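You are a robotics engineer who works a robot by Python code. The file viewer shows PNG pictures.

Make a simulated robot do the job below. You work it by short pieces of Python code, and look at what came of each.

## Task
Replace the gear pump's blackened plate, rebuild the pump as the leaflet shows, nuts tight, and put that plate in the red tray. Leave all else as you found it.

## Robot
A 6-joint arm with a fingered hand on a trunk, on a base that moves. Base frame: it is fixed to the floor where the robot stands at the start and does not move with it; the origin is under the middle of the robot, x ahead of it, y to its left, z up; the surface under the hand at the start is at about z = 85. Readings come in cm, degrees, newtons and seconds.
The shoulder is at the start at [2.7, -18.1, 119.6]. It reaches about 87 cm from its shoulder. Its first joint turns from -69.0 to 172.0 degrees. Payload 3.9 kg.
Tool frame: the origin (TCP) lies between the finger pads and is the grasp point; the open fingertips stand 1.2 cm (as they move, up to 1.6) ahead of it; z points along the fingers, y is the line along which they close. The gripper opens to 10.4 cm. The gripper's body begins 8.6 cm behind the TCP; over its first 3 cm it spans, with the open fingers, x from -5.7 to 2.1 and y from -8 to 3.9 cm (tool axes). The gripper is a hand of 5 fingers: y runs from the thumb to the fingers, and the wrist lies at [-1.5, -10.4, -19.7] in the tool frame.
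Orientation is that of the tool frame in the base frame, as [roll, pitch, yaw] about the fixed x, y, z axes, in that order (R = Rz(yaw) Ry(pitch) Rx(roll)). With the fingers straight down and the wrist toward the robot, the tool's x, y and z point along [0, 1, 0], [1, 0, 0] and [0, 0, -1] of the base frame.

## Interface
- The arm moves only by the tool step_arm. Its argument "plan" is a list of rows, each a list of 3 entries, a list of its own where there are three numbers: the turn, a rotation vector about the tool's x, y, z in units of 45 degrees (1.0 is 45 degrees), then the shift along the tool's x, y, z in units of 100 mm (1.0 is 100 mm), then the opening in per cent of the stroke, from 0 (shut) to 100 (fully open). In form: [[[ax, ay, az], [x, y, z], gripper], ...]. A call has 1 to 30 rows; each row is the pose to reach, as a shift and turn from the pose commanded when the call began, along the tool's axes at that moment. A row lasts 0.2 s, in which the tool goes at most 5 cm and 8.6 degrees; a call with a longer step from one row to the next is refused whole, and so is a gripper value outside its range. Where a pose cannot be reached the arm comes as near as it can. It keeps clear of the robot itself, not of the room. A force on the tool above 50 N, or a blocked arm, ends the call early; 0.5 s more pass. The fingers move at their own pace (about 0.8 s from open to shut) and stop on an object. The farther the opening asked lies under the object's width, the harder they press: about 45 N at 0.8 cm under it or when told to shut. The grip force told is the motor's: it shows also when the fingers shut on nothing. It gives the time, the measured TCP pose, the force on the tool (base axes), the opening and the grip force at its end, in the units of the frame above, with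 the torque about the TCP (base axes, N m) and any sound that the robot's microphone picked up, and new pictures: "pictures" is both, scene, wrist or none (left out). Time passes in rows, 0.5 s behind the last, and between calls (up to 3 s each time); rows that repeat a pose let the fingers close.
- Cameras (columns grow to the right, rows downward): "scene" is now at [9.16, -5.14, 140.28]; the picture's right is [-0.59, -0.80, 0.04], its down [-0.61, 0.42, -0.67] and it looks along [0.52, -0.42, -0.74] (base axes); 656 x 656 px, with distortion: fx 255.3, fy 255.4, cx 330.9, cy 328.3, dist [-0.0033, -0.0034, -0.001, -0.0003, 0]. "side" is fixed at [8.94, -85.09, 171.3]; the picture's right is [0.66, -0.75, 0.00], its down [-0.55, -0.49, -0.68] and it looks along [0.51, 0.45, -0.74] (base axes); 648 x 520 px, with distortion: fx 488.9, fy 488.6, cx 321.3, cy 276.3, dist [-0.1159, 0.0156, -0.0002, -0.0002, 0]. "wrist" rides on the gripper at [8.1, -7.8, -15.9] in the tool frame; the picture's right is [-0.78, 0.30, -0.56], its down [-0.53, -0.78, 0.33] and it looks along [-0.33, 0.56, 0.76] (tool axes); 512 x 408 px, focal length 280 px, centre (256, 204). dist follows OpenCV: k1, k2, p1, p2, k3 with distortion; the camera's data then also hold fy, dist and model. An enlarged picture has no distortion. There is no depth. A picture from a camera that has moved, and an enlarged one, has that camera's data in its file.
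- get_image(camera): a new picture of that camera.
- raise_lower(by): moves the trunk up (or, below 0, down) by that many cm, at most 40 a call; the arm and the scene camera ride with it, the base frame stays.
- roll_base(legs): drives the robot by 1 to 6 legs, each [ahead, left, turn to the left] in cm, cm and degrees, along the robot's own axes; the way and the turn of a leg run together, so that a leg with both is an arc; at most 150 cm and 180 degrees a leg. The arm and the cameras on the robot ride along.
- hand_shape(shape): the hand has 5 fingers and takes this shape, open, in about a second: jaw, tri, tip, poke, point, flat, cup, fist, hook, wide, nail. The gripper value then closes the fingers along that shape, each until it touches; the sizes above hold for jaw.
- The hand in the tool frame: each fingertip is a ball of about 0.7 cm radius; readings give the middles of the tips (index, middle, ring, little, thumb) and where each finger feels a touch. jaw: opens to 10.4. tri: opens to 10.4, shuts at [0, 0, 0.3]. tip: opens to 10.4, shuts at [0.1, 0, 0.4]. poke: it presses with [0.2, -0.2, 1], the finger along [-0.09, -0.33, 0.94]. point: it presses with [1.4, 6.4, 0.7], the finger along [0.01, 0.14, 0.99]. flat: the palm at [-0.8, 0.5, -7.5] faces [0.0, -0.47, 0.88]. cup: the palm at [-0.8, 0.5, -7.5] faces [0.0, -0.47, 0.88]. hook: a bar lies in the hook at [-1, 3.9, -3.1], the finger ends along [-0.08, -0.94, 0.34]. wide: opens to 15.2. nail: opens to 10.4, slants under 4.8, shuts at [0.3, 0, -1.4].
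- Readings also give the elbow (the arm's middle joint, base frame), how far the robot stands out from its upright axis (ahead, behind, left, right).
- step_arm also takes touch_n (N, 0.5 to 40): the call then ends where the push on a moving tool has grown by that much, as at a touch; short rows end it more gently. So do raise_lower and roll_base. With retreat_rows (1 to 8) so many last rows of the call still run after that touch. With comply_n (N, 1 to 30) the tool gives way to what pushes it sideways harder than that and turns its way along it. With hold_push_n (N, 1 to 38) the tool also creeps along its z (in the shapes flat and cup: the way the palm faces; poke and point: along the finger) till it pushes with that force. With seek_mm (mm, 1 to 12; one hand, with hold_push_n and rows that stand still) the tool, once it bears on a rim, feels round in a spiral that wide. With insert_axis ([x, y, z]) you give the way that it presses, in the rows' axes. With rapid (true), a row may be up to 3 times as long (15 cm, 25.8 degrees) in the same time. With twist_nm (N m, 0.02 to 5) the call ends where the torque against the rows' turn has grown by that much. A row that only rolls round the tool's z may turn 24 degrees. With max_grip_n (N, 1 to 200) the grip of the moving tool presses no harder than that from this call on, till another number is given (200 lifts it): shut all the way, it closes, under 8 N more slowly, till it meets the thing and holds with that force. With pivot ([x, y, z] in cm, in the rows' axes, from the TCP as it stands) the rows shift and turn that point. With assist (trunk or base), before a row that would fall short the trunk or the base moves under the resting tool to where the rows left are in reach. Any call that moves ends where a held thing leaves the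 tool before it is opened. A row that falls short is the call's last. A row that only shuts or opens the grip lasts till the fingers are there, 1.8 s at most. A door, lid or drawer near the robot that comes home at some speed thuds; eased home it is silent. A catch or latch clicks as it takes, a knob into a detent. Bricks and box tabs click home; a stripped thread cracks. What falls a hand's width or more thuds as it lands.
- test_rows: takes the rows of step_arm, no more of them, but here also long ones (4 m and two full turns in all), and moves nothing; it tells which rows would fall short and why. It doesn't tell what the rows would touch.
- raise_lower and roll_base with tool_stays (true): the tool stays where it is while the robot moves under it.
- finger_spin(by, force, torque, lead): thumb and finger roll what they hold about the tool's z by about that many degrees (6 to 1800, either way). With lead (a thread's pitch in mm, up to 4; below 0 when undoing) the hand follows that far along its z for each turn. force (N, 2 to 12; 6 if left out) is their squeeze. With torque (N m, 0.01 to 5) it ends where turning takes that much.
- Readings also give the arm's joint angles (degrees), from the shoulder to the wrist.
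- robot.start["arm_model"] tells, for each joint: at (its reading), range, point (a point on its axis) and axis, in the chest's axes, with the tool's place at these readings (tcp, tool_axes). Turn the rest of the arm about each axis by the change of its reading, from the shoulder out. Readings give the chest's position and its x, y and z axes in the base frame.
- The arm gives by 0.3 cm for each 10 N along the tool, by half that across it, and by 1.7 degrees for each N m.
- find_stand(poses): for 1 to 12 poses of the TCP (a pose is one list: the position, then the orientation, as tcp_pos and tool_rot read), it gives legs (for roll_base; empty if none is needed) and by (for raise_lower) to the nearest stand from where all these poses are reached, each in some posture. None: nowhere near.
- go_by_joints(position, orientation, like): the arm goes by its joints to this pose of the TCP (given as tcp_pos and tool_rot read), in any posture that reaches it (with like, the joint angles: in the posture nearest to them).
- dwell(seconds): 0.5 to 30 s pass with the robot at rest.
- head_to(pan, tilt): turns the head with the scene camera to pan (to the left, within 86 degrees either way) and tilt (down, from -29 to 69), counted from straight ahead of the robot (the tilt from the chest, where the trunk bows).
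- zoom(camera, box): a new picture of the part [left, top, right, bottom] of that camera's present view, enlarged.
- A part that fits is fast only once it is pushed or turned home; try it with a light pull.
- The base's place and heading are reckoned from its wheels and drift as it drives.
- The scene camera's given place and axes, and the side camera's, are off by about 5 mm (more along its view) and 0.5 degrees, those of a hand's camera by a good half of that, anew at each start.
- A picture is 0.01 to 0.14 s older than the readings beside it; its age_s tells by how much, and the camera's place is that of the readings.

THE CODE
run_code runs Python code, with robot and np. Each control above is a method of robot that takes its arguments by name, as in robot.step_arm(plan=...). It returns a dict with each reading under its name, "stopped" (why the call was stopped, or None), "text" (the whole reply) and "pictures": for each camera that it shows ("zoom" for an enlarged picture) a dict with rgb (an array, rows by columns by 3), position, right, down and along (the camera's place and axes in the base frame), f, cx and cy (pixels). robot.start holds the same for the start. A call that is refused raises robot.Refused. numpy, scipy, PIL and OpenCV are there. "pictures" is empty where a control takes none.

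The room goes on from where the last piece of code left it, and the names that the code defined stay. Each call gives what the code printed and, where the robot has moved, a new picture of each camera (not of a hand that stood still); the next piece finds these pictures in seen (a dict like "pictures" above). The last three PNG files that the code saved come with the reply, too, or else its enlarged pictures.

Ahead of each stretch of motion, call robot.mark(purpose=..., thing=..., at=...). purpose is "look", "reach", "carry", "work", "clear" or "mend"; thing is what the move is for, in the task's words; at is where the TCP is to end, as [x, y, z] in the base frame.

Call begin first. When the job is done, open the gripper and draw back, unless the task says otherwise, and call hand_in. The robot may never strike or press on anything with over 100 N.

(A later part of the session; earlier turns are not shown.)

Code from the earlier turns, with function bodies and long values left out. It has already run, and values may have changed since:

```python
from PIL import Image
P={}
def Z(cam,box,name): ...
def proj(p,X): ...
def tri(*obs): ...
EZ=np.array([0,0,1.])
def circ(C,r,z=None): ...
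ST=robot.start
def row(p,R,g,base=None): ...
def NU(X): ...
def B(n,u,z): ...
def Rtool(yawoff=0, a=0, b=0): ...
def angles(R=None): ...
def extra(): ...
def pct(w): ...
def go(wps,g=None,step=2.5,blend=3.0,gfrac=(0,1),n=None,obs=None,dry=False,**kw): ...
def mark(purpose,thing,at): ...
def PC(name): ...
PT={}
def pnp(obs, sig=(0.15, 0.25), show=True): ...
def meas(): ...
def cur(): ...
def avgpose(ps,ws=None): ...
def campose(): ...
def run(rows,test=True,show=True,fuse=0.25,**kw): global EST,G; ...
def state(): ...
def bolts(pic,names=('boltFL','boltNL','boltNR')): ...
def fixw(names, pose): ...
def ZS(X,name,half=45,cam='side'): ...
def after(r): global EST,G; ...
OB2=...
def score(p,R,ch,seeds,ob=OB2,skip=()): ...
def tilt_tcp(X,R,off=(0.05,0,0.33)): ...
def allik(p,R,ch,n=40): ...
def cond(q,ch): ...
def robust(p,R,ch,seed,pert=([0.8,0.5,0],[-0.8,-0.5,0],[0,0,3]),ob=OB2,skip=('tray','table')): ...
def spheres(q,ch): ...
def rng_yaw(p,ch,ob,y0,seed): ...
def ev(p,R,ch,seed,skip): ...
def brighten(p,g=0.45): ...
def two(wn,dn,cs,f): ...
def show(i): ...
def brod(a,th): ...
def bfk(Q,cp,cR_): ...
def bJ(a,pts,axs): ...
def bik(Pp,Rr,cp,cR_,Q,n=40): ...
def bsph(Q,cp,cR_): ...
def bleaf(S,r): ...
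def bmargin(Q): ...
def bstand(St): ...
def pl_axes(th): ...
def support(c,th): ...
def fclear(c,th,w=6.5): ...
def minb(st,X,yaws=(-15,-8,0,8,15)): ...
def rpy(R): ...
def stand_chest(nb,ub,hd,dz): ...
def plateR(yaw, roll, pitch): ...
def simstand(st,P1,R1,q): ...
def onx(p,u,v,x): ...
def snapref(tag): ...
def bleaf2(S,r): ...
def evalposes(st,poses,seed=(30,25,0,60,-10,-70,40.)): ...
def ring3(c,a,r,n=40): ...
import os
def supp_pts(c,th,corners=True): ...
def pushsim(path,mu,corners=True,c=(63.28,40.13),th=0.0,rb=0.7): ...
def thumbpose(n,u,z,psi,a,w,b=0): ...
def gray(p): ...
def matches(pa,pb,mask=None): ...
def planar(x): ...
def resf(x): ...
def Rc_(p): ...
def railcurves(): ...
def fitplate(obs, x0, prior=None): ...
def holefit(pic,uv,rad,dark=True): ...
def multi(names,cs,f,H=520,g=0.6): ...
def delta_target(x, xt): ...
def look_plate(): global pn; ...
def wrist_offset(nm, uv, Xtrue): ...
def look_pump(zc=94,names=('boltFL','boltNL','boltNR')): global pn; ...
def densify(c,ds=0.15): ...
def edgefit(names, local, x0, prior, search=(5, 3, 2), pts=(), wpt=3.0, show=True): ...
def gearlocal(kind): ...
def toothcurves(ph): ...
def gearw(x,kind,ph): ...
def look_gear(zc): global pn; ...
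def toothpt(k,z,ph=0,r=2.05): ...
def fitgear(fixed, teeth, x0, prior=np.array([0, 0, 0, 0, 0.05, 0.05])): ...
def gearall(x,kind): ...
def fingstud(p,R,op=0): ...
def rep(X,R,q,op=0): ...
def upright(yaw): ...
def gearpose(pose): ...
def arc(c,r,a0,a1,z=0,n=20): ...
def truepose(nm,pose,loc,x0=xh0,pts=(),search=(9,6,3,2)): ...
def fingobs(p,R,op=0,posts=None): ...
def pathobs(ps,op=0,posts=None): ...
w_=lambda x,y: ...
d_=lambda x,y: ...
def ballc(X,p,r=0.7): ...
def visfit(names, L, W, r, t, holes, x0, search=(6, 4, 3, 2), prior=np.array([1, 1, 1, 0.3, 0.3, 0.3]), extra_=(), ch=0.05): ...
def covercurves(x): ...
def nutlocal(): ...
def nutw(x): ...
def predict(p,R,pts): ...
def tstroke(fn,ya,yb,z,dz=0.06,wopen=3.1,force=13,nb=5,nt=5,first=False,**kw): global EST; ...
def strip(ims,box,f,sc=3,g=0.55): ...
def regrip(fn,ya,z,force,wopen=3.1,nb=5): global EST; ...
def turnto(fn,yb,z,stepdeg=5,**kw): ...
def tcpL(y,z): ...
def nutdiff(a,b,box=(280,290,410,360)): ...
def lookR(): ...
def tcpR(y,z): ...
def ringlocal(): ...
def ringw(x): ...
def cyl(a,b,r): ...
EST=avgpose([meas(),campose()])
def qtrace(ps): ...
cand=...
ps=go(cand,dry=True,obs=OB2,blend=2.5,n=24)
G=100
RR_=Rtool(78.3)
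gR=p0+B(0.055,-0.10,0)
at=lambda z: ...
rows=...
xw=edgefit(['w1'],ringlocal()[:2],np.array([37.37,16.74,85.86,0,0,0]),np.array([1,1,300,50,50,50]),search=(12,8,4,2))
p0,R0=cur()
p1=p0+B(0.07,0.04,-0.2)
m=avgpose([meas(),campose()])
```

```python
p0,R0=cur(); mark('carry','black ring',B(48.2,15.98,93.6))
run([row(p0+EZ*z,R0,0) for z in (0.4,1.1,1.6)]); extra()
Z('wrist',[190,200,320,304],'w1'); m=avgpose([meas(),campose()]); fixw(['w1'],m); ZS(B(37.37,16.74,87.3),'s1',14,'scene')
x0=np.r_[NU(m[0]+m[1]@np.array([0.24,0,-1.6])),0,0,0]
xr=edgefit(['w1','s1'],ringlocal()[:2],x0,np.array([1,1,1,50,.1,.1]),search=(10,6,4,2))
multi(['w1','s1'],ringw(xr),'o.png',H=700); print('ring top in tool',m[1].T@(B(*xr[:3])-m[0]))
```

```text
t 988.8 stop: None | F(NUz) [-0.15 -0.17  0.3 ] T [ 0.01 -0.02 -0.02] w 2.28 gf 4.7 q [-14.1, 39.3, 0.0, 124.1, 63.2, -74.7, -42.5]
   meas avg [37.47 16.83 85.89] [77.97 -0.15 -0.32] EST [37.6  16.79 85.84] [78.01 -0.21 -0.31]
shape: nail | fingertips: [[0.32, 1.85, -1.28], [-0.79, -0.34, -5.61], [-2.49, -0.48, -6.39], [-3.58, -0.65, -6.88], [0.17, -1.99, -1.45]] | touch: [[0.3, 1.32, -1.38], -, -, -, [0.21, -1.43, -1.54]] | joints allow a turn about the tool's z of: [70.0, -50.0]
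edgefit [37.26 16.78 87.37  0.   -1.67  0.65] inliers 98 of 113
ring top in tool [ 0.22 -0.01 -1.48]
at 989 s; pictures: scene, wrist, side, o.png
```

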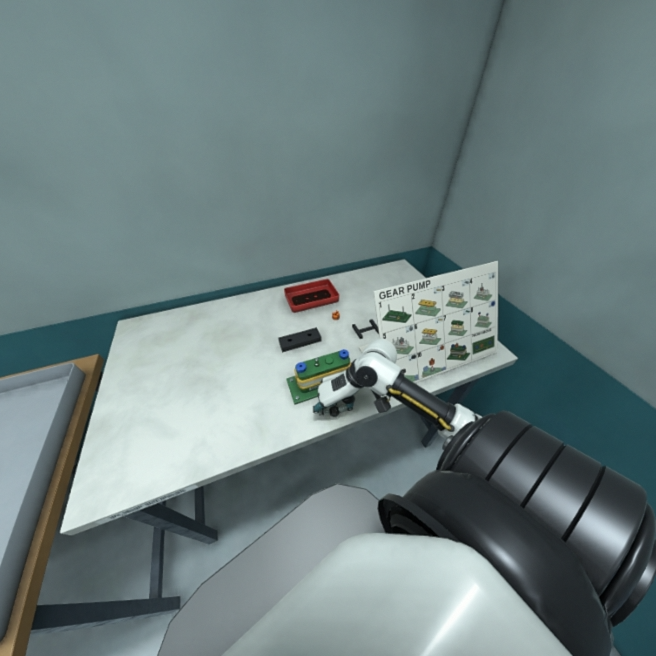

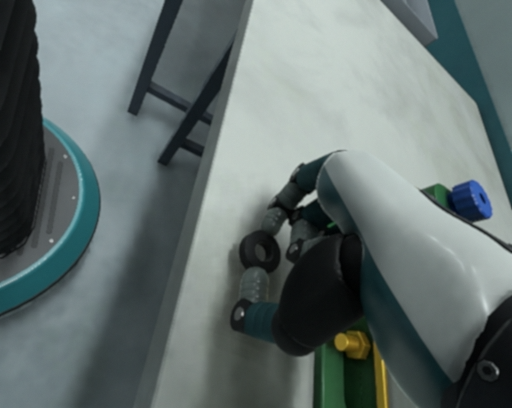

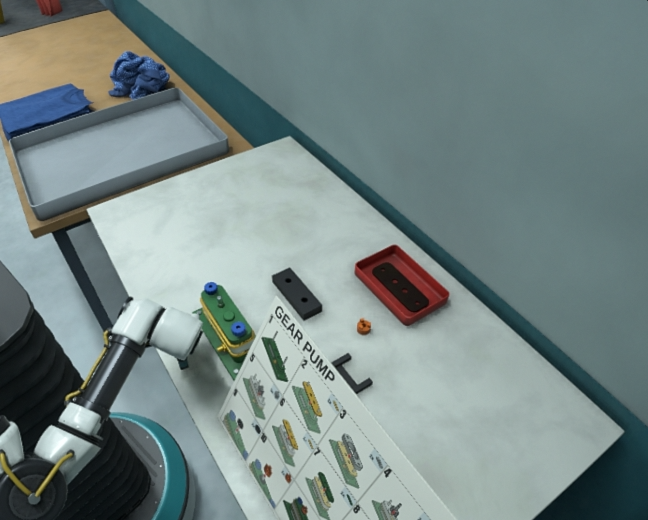

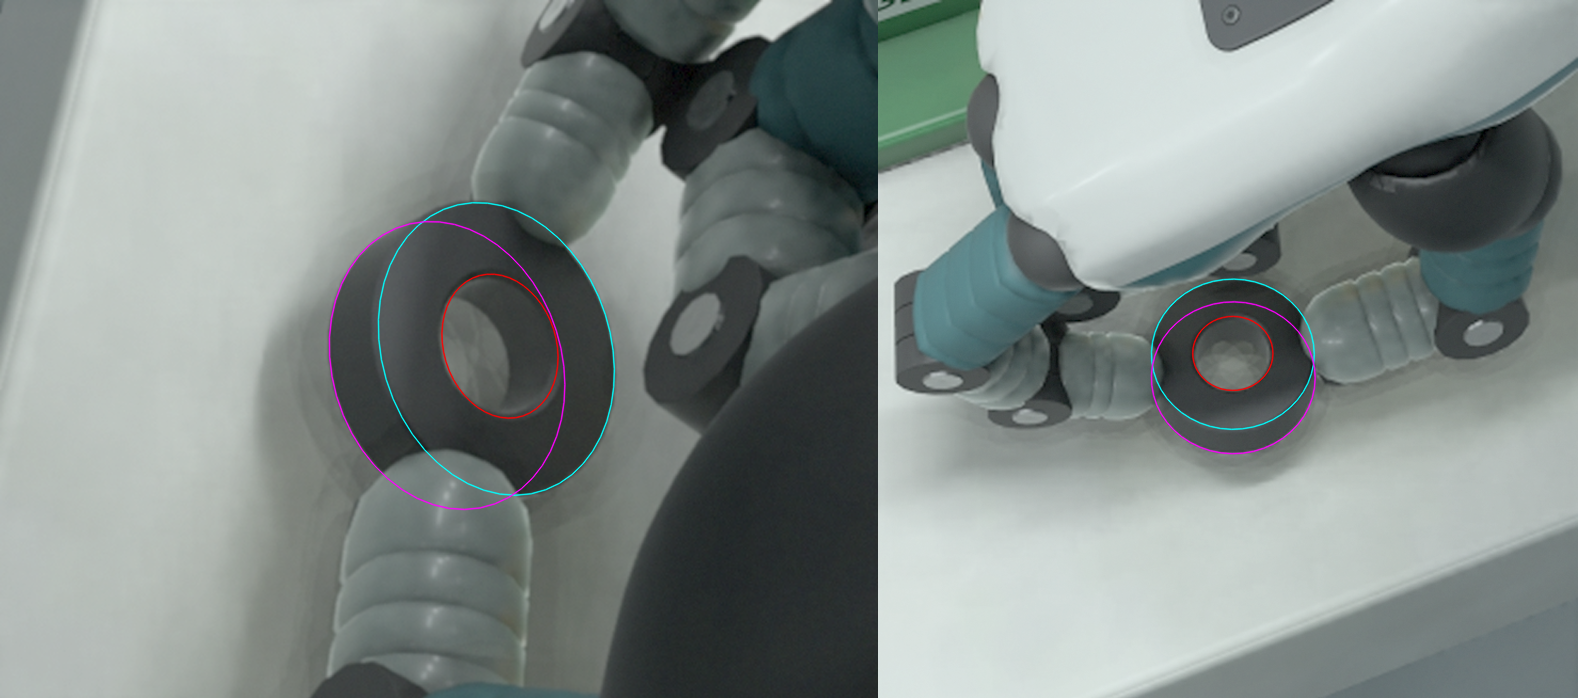

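```python
offR=np.array([0.22,-0.01,-1.5]); RH=Rtool(18); hR=B(48.40,15.98,97.95)-RH@offR; print(NU(hR))
wps=[(B(38.3,16.2,92.5),Rtool(79)),(B(42.0,15.5,97.0),Rtool(70)),(B(47.2,15.7,97.6),Rtool(32)),(hR+EZ*0.6,RH),(hR,RH)]
ps=go(wps,dry=True,obs=OB2,blend=2.5,n=26); print(qtrace(ps)[::3])
mark('carry','black ring',hR-EZ*3)
go(wps,obs=OB2,blend=2.5,n=26); extra()
Z('wrist',[60,150,360,390],'w0'); Z('wrist',[190,200,320,304],'w1'); ZS(B(48.4,16,96.5),'d1',20)
pn=pnp(bolts('w0',('boltNL','boltFL'))); fixw(['w0','w1'],pn[:2])
x0=np.r_[NU(pn[0]+pn[1]@offR),0,0,0]
xr=edgefit(['w1'],ringlocal()[:2]+[arc(np.zeros(3),1.4,150,290,-0.8)],x0,np.array([1,1,10,50,.3,.3]),search=(8,5,3,2))
multi(['w0','w1','d1'],ringw(xr)+[circ(PT['shaft'],0.38)],'o.png',H=520)
```

```text
[48.48 16.19 96.45]
check: margin 12.8 max dq 4.5 {'leaf': (7.9, 'wrist'), 'stud': (2.1, 'palm'), 'gear': (11.5, 'palm'), 'table': (4.8, 'palm'), 'tray': (29.1, 'palm'), 'col': (4.3, 'upper')} q end [  6.  17.   0. 126.  16. -93.   8.]
every row is in reach
[[-13.  39.   0. 124.  63. -75. -43.   6.]
 [-13.  42.   0. 126.  66. -75. -39.   5.]
 [-10.  49.   0. 130.  70. -75. -33.   4.]
 [ -3.  47.   0. 131.  67. -79. -21.   4.]
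 [ -1.  42.   0. 131.  56. -82. -10.   4.]
 [  2.  34.   0. 131.  43. -87.  -2.   5.]
 [  5.  25.   0. 129.  30. -92.   3.   5.]
 [  6.  19.   0. 128.  21. -94.   7.   5.]
 [  6.  17.   0. 126.  16. -93.   8.   6.]]
check: margin 12.8 max dq 4.5 {'leaf': (7.9, 'wrist'), 'stud': (2.1, 'palm'), 'gear': (11.5, 'palm'), 'table': (4.8, 'palm'), 'tray': (29.1, 'palm'), 'col': (4.3, 'upper')} q end [  6.  17.   0. 126.  16. -93.   8.]
t 994.3 stop: None | F(NUz) [-0.42 -0.41 -0.5 ] T [ 0.02 -0.01  0.  ] w 2.22 gf 4.8 q [5.3, 17.4, 0.0, 126.9, 16.4, -92.9, 7.7]
   meas avg [48.49 16.17 96.44] [18.19  0.15  0.12] EST [48.48 16.18 96.45] [18.05  0.04  0.03]
shape: nail | fingertips: [[0.36, 1.77, -1.37], [-0.79, -0.34, -5.61], [-2.49, -0.48, -6.39], [-3.58, -0.65, -6.88], [0.19, -2.09, -1.34]] | touch: [[0.34, 1.35, -1.41], -, -, -, [0.28, -1.55, -1.37]] | joints allow a turn about the tool's z of: [60.0, -90.0]
pnp [48.51 16.16 96.47] [18.25  0.21  0.16] by cam [48.51 16.13 96.43] read [48.48 16.18 96.45] res [ 0.    0.01 -0.   -0.01]
edgefit [48.34 15.87 97.91  0.    0.34  1.48] inliers 74 of 81
at 994 s; pictures: scene, wrist, side, o.png
```

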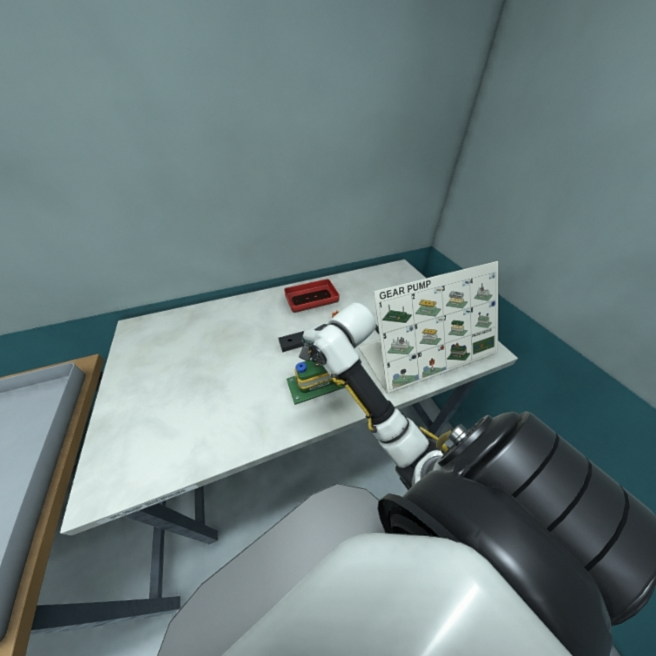

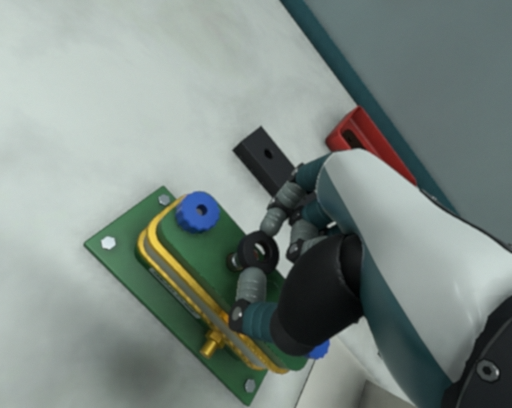

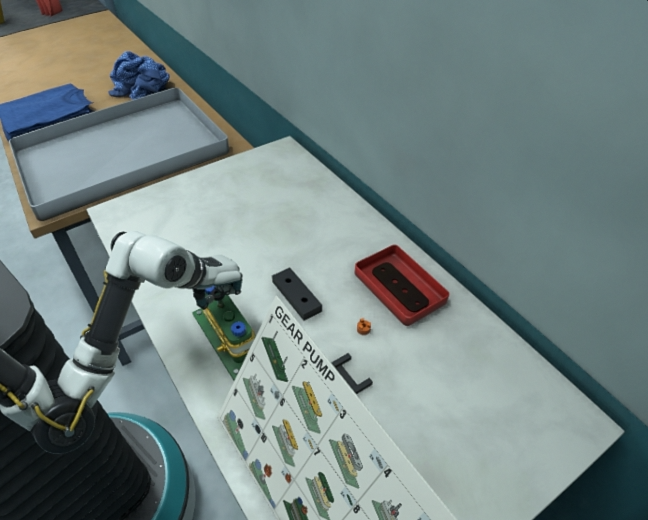

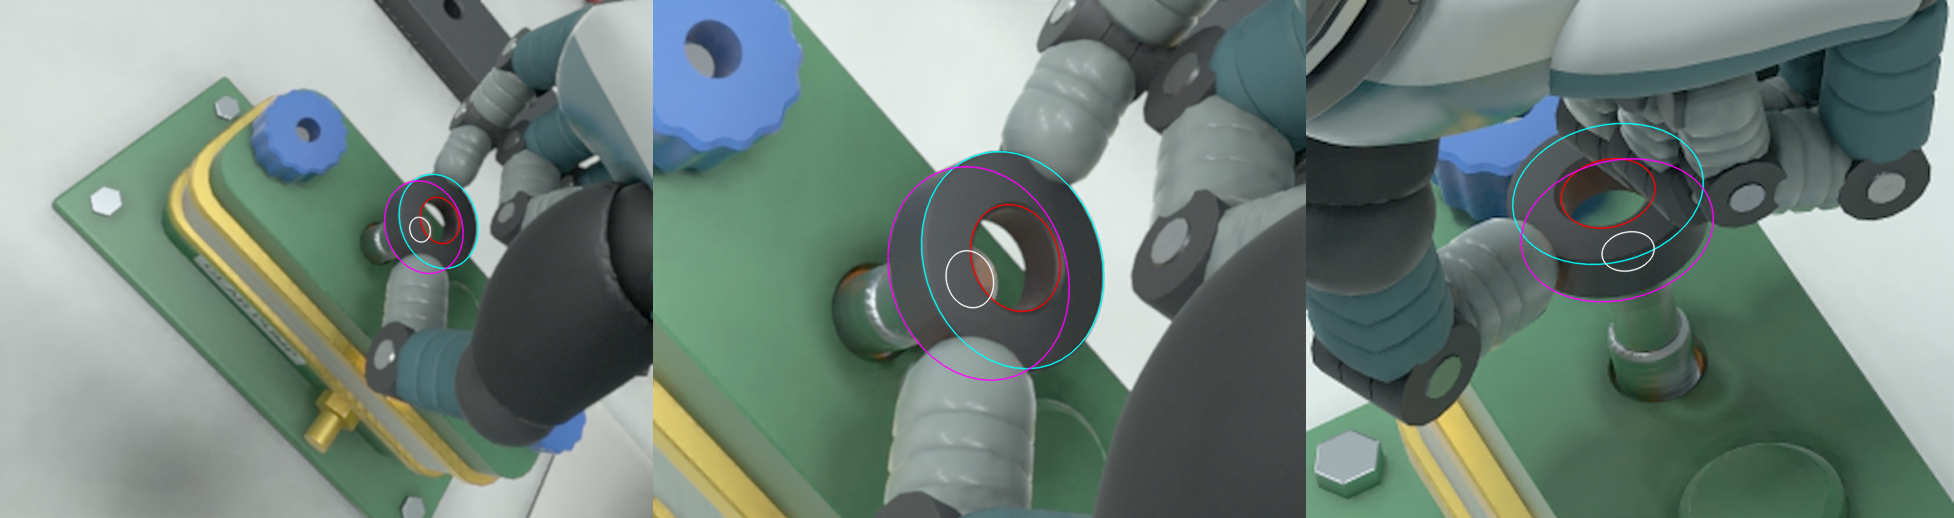

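```python
p0,R0=cur(); pA=p0+B(0.08,0.11,-0.2)
rows=[row((p0+pA)/2,R0,0),row(pA,R0,0)]+[row(pA-EZ*z,R0,0) for z in (0.25,0.6,1.0,1.4,1.7,1.85)]
run(rows,touch_n=2); extra()
Z('wrist',[60,150,360,390],'w0'); Z('wrist',[190,200,320,304],'w1'); ZS(B(48.4,16,95.5),'d1',20)
pn=pnp(bolts('w0',('boltNL','boltFL'))); fixw(['w0','w1'],pn[:2])
x0=np.r_[NU(pn[0]+pn[1]@np.array([0.33,-0.06,-1.45])),0,0,0]
xr=edgefit(['w1'],ringlocal()[:2]+[arc(np.zeros(3),1.4,150,290,-0.8)],x0,np.array([1,1,10,50,.3,.3]),search=(8,5,3,2))
multi(['w1','d1'],ringw(xr)+[circ(PT['shaft'],0.38)],'o.png',H=700); os.remove('w0.png')
```

```text
t 996.3 stop: None | F(NUz) [0.37 0.21 1.2 ] T [-0.01 -0.02  0.05] w 2.22 gf 4.9 q [3.4, 17.1, 0.0, 124.9, 15.8, -89.1, 6.8]
   meas avg [48.56 16.38 94.49] [18.24  0.21  0.15] EST [48.56 16.31 94.42] [18.1   0.08  0.06]
shape: nail | fingertips: [[0.2, 1.76, -1.41], [-0.79, -0.34, -5.61], [-2.49, -0.48, -6.39], [-3.58, -0.65, -6.88], [0.25, -1.97, -1.39]] | touch: [[0.19, 1.31, -1.3], -, -, -, [0.11, -1.5, -1.4]] | joints allow a turn about the tool's z of: [60.0, -90.0]
pnp [48.56 16.33 94.53] [18.3   0.22  0.22] by cam [48.52 16.34 94.54] read [48.56 16.31 94.42] res [ 0.01  0.   -0.01 -0.  ]
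edgefit [48.34 16.07 96.04  0.    0.66  1.28] inliers 72 of 76
at 996 s; pictures: scene, wrist, side, o.png
```

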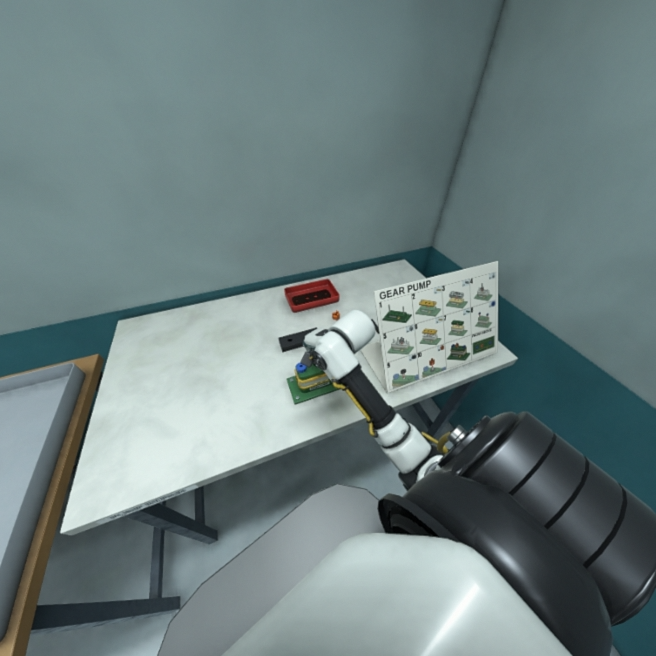

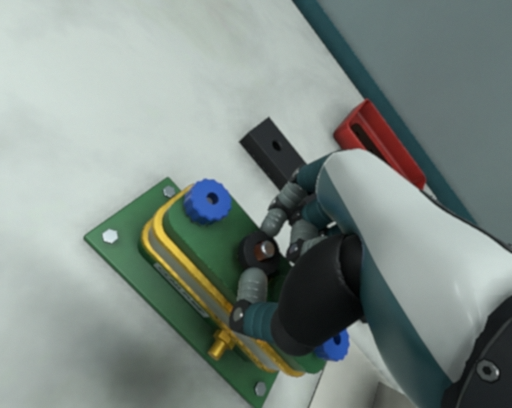

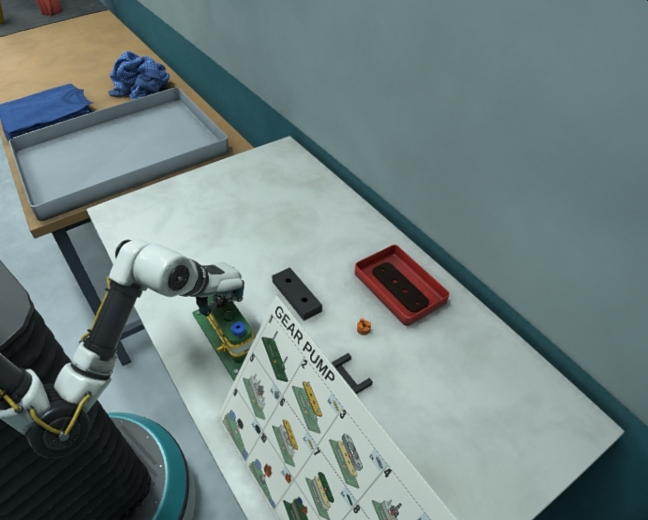

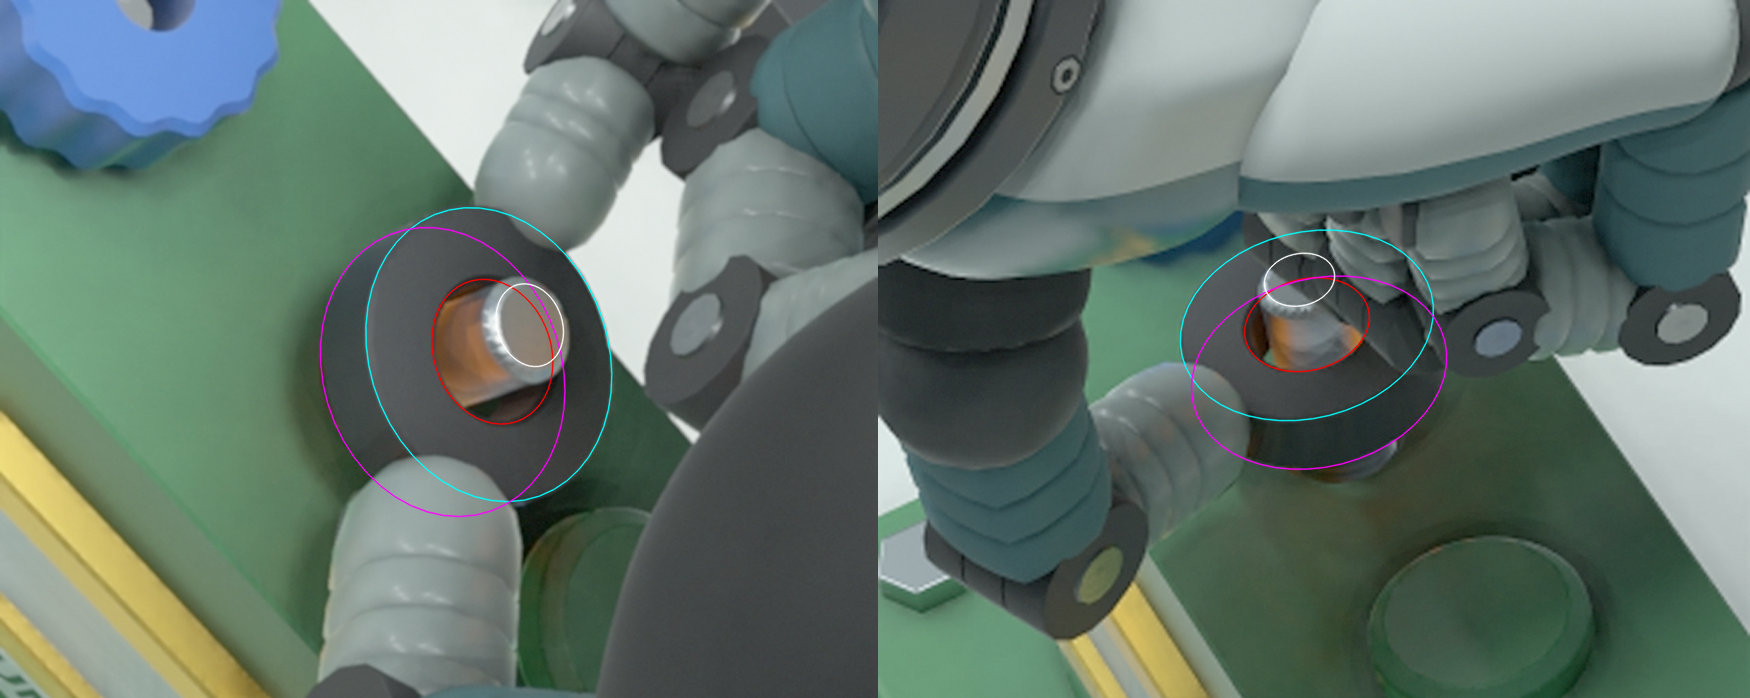

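```python
import inspect
print(EST, G, NU(cur()[0]), angles(cur()[1]))
```

```text
(array([ 42.76, -28.22,  94.42]), array([[-0.06,  1.  ,  0.  ],
       [ 1.  ,  0.06, -0.  ],
       [-0.  ,  0.  , -1.  ]])) 0.0 [48.56 16.31 94.42] [18.1   0.08  0.06]
at 996 s; pictures: none, as the robot has not moved
```

```python
ZS(B(48.4,16,95.5),'s0',half=28,cam='side')
ZS(B(48.4,16,95.5),'s1',half=30,cam='scene')
Z('wrist',[190,200,320,304],'w0')
print(ST['text'])
```

```text
t: 996.3
tcp_pos: [42.77, -28.33, 94.45]
tool_rot: [179.9, 0.2, 93.4]
ft_force: [0.3, -0.3, 1.2]
torque: [0.0, 0.02, 0.05]
grip_width: 2.22
grip_force: 4.9
shape: nail
fingertips: [[0.2, 1.76, -1.41], [-0.79, -0.34, -5.61], [-2.49, -0.48, -6.39], [-3.58, -0.65, -6.88], [0.25, -1.97, -1.39]]
touch: [[0.19, 1.31, -1.3], -, -, -, [0.11, -1.5, -1.4]]
joint angles: [3.4, 17.1, 0.0, 124.9, 15.8, -89.1, 6.8]
elbow: [5.53, -28.2, 98.66]
joints allow a turn about the tool's z of: [60.0, -90.0]
trunk travel left (down, up): [-40.1, 5.7]
robot x, y, heading: [-0.66, -0.47, 0.1]
stands out: [49.0, 28.7, 28.4, 34.3]
chest position: [-3.04, -0.88, 129.77]
chest axes: [[1.0, 0.0008, -0.0098], [-0.0008, 1.0, 0.0027], [0.0098, -0.0027, 0.9999]]
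head pan, tilt: [-36.5, 44.5]
at 996 s; pictures: s0.png, s1.png, w0.png
```

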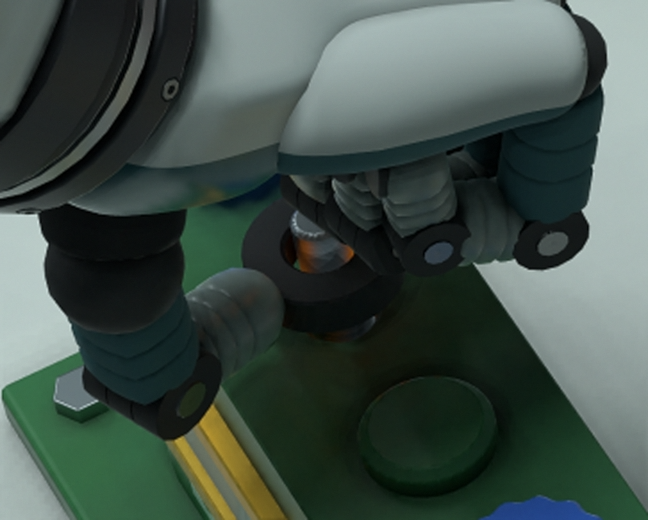

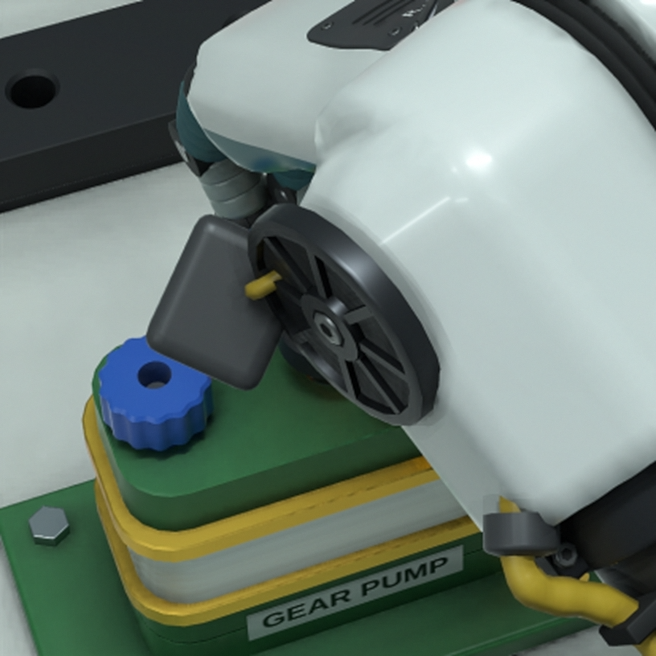

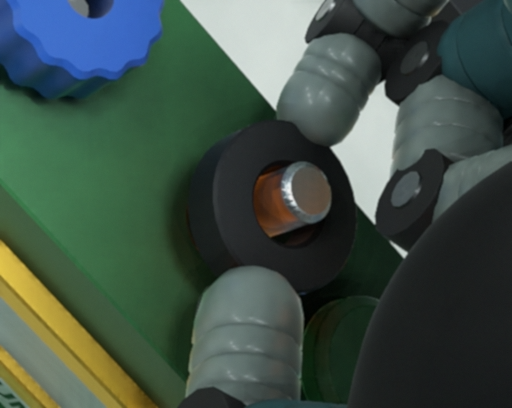

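```python
p,R=cur()
tgt=p+B(0.06,-0.08,-1.15)
mark('carry','black ring',tgt)
ps=[p+B(0.05,-0.07,-0.2),p+B(0.06,-0.08,-0.45),p+B(0.06,-0.08,-0.7),p+B(0.06,-0.08,-0.9),p+B(0.06,-0.08,-1.05),tgt]
r=run([row(q,R,0) for q in ps],touch_n=2.5)
extra()
ZS(B(48.4,16,95.0),'s0',half=28,cam='side')
Z('wrist',[190,200,320,304],'w0')
```

```text
t 997.8 stop: None | F(NUz) [-0.09  0.44  0.4 ] T [ 0.   -0.03 -0.02] w 2.16 gf 5.2 q [2.6, 16.3, 0.0, 123.6, 15.0, -87.1, 6.0]
   meas avg [48.6  16.3  93.34] [18.25  0.19  0.2 ] EST [48.62 16.25 93.29] [18.13  0.11  0.1 ]
shape: nail | fingertips: [[0.25, 1.69, -1.36], [-0.79, -0.34, -5.61], [-2.49, -0.48, -6.39], [-3.58, -0.65, -6.88], [0.27, -1.96, -1.52]] | touch: [[0.15, 1.22, -0.8], -, -, -, [0.22, -1.53, -0.79]] | joints allow a turn about the tool's z of: [60.0, -90.0]
at 998 s; pictures: scene, wrist, side, s0.png, w0.png
```

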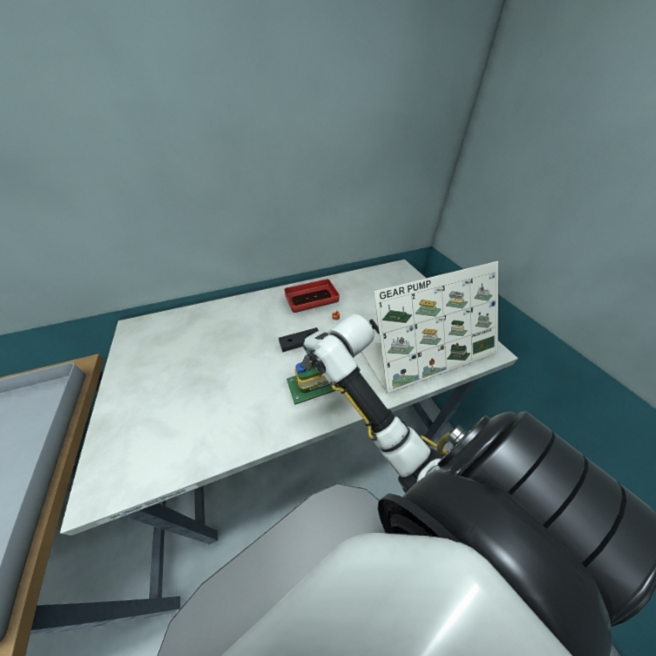

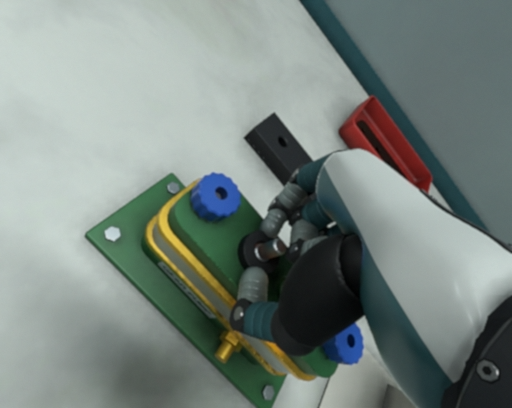

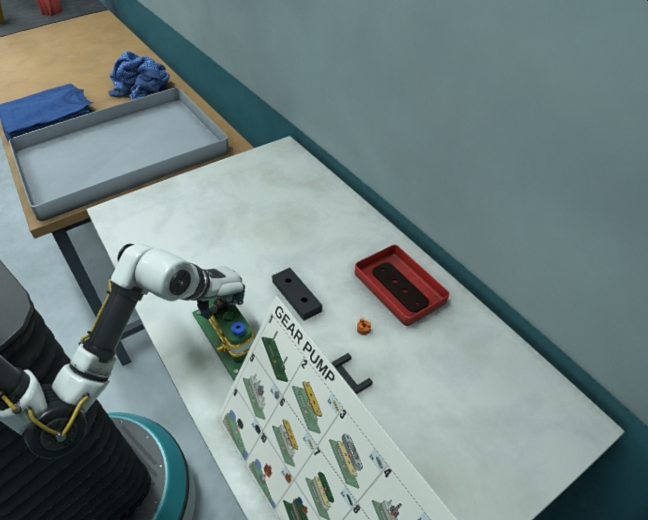

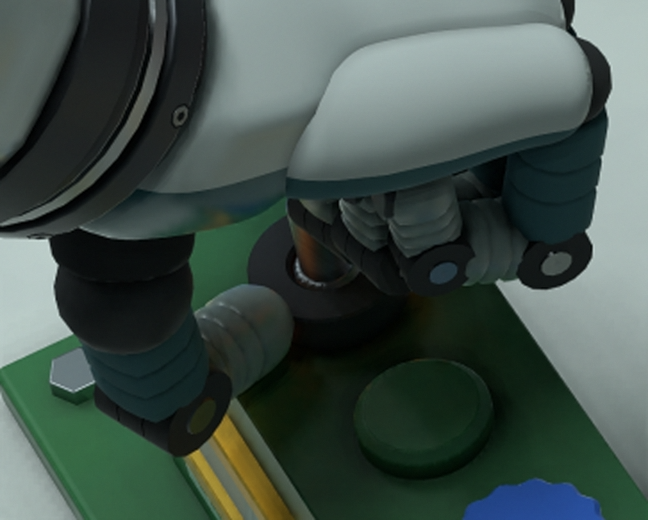

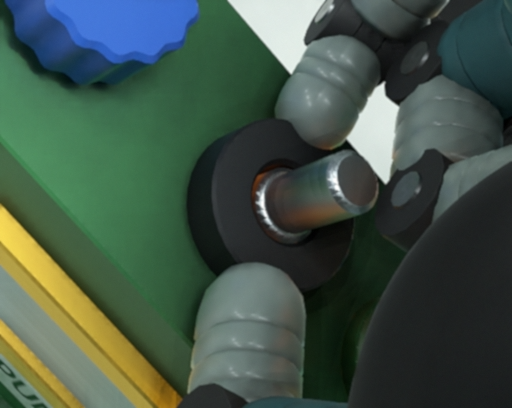

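```python
Z('wrist',[60,150,360,390],'wb')
pn=pnp(bolts('wb',('boltFL','boltNL')))
fixw(['w0','wb'],pn[:2])
x=edgefit(['w0','s0'],ringlocal(),[48.4,16.0,94.9,0,0,0],np.array([3,3,3,5,0.3,0.3]))
multi(['w0','s0'],ringw(x),'m.png',500)
```

```text
pnp [48.63 16.26 93.33] [18.27  0.19  0.34] by cam [48.61 16.22 93.29] read [48.62 16.25 93.29] res [ 0. -0. -0.  0.]
edgefit [48.44 15.97 94.84  0.01  0.72  3.17] inliers 90 of 103
at 998 s; pictures: wb.png, m.png
```

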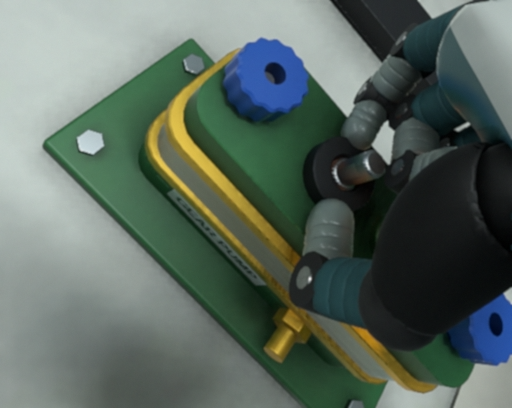

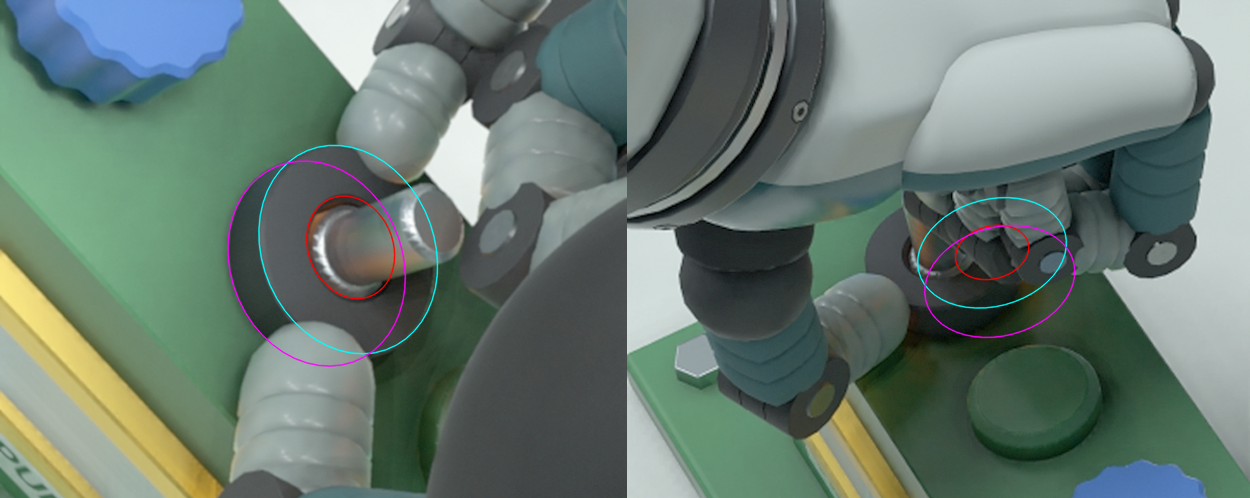

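```python
print(OB2)
ZS(B(73.5,32.1,86),'sd_c',half=16,cam='side')
ZS(B(73.5,32.1,86),'sc_c',half=14,cam='scene')
Z('scene',[380,330,470,400],'lf')
```

```text
{'stud': [([47.9, 11, 85], [48.9, 12, 95]), ([47.9, 23.6, 85], [48.9, 24.6, 95]), ([45, 10, 85], [51.5, 26, 89.5])], 'gear': [([64, 10, 85], [69, 14.4, 94.5]), ([64, 17, 85], [69, 21.4, 91.6])], 'table': [([33.3, -45, 82], [101, 80, 85.2])], 'tray': [([81.3, 17.3, 85], [81.8, 37.1, 88.5]), ([93.8, 17.3, 85], [94.3, 37.1, 88.5]), ([81.3, 17.3, 85], [94.3, 17.8, 88.5]), ([81.3, 36.6, 85], [94.3, 37.1, 88.5])]}
at 998 s; pictures: sd_c.png, sc_c.png, lf.png
```

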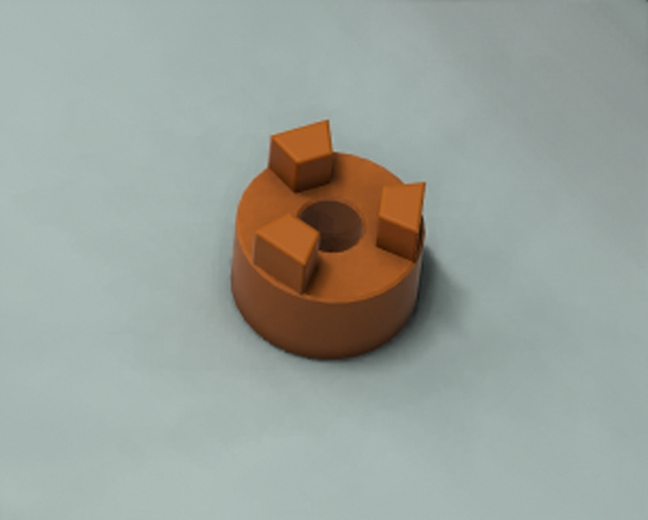

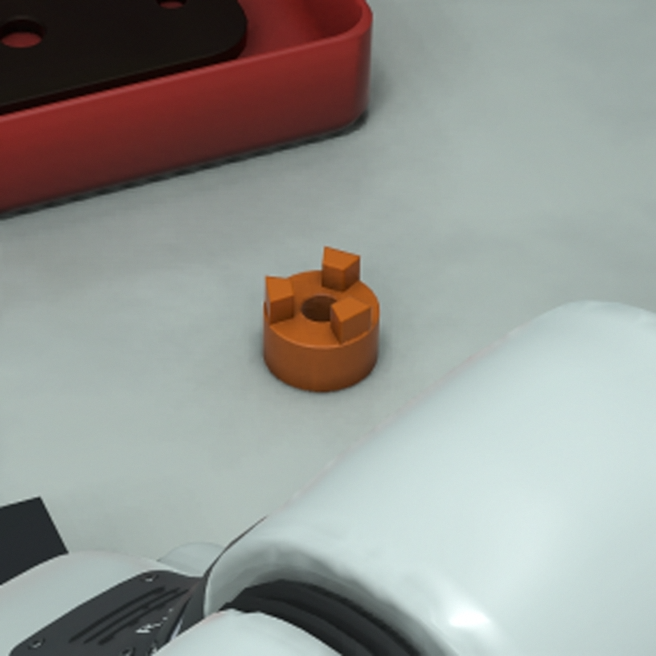

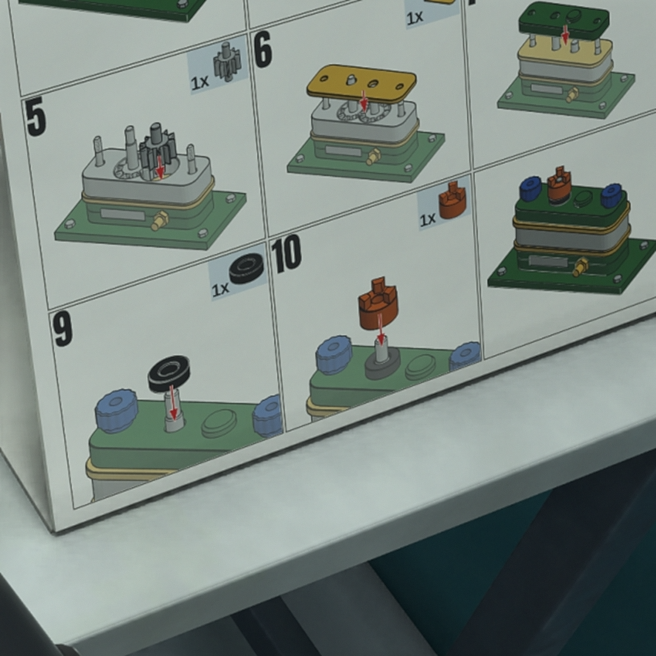

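```python
Z('scene',[392,360,422,392],'lf9')
Z('scene',[420,350,450,382],'lf10')
Z('scene',[442,345,472,375],'lf11')
```

```text
at 998 s; pictures: lf9.png, lf10.png, lf11.png
```

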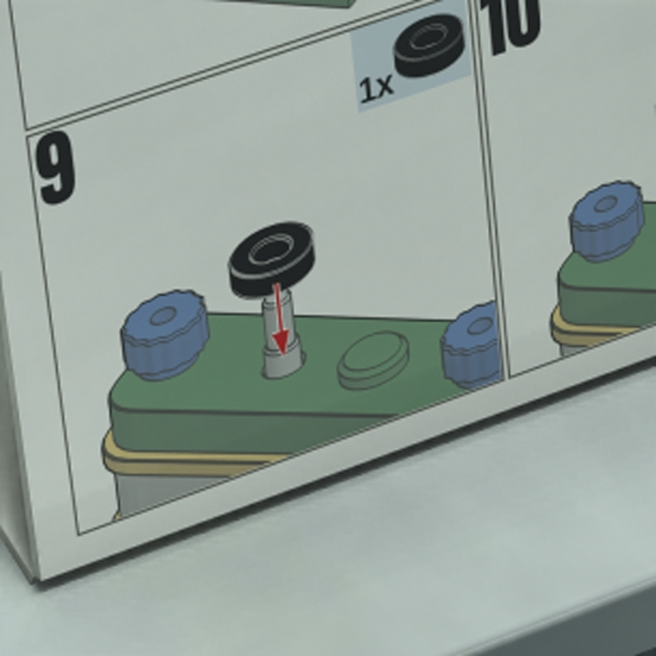

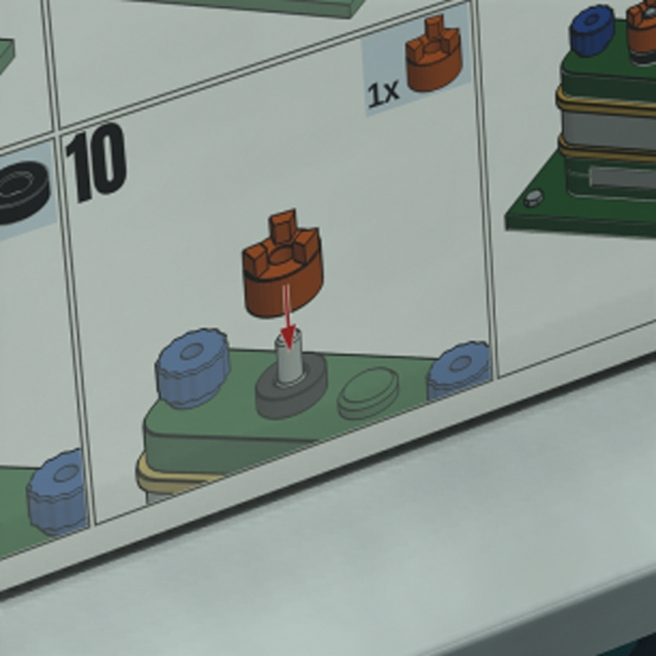

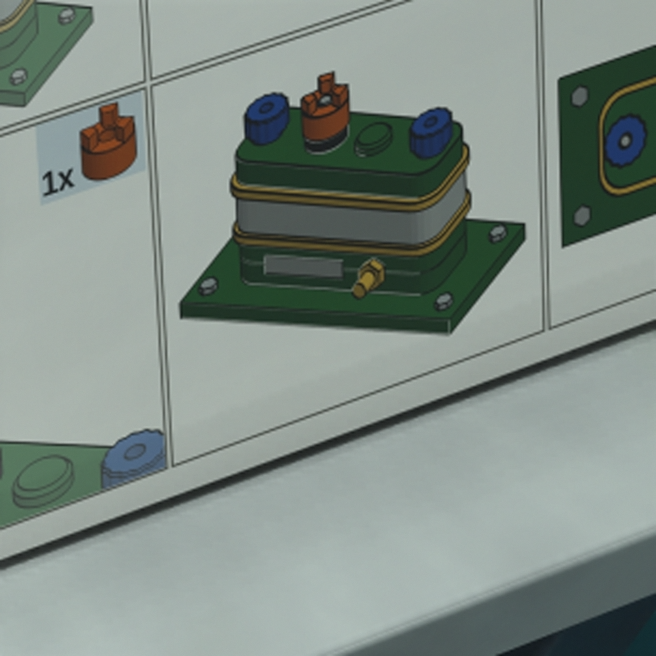

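```python
P['dcp']=P['sd_c']; P['scp']=P['sc_c']
pd_,ps_=PC('dcp'),PC('scp')
X,e=tri((pd_,329,226),(ps_,321,308)); print('bore top',NU(X),e)
# claw top centres
for a,b in (((302,140),(279,286)),((402,199),(341,258)),((287,235),(350,309))):
    X,e=tri((pd_,*a),(ps_,*b)); print('claw',NU(X),e)
def cplocal(R=1.5,h=1.55,rb=0.5): return [circ([0,0,0],rb),circ([0,0,0],R),circ([0,0,-h],R)]
def cpw(x,**k): return [B(*x[:3])+c@plateR(*x[3:]).T for c in cplocal(**k)]
X,e=tri((pd_,329,226),(ps_,321,308))
x=edgefit(['dcp','scp'],cplocal(),[*NU(X),0,0,0],np.array([3,3,3,5,5,5]))
multi(['dcp','scp'],cpw(x),'m.png',600)
print(list(P.keys())[:60])
```

```text
bore top [73.67 31.96 86.59] [0.0, 0.0]
claw [73.87 30.88 87.51] [0.0, 0.0]
claw [74.4  32.75 87.52] [0.08, 0.08]
claw [72.53 32.26 87.45] [0.04, 0.04]
edgefit [73.68 31.96 86.57 -0.02  0.07  0.05] inliers 189 of 220
['s1', 'd1', 'd2', 's2', 's3', 'd3', 'leaf', 'd4', 'arm1', 'arm2', 'arm3', 'bel1', 'bel2', 'w1', 'w2', 'w3', 'd5', 'w4', 'w5', 'd6', 'w6', 'd7', 'w7', 'w8', 'w9', 'w10', 'w11', 'd8', 'w12', 'd9', 'w13', 'w14', 'w15', 'd10', 'w16', 'w17', 'w18', 'd11', 'w19', 'w20', 'w21', 'd12', 'w22', 'w23', 'd13', 'w24', 'd14', 'w25', 'd15', 'w26', 'w27', 'd16', 'w28', 'w29', 'd17', 'w30', 'w31', 'd18', 'w32', 'd19']
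at 998 s; pictures: m.png
```

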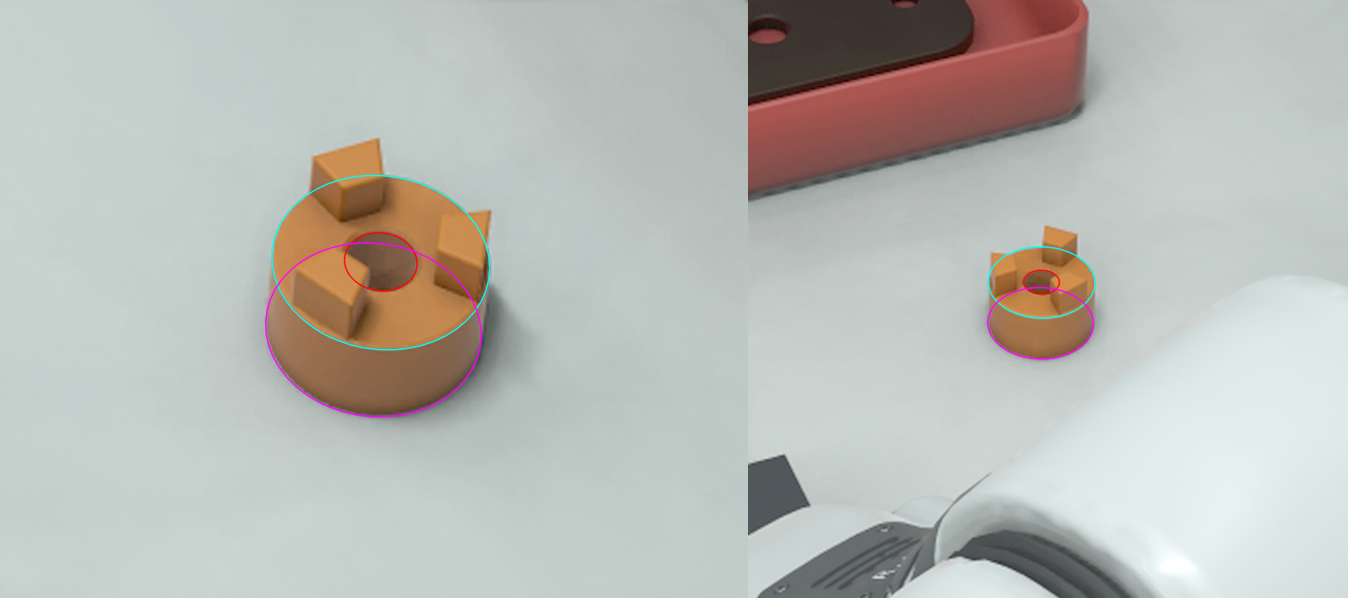

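```python
names=['s1','d1','d2','s2','s3','d3','d4','w1','w2','w3','d5','w4','w5','d6','w6','d7']
ims=[]
for n in names:
    p=PC(n); u,v=proj(p,B(48.4,15.98,96.3))[0]; sc=p['f']/np.linalg.norm(B(48.4,15.98,96.3)-p['position'])
    print(n,p['rgb'].shape,round(u),round(v),'px/cm',round(sc,1))
    im=Image.fromarray(p['rgb'].astype(np.uint8)).resize((320,260)); ims.append(np.array(im))
Image.fromarray(np.vstack([np.hstack(ims[i*4:(i+1)*4]) for i in range(4)])).save('m.png')
```

```text
s1 (656, 656, 3) 326 308 px/cm 40.0
d1 (520, 648, 3) 316 223 px/cm 66.2
d2 (520, 648, 3) 271 106 px/cm 38.7
s2 (656, 656, 3) -980 147 px/cm 54.1
s3 (656, 656, 3) -1393 280 px/cm 54.1
d3 (520, 648, 3) -528 -233 px/cm 30.9
d4 (520, 648, 3) 277 109 px/cm 22.6
w1 (408, 512, 3) 295 194 px/cm 62.2
w2 (408, 512, 3) 333 171 px/cm 25.0
w3 (408, 512, 3) 136 534 px/cm 38.3
d5 (520, 648, 3) 394 383 px/cm 34.3
w4 (408, 512, 3) 138 210 px/cm 32.8
w5 (408, 512, 3) 266 217 px/cm 49.2
d6 (520, 648, 3) 323 276 px/cm 34.4
w6 (408, 512, 3) 224 227 px/cm 45.8
d7 (520, 648, 3) 323 311 px/cm 34.4
at 998 s; pictures: m.png
```

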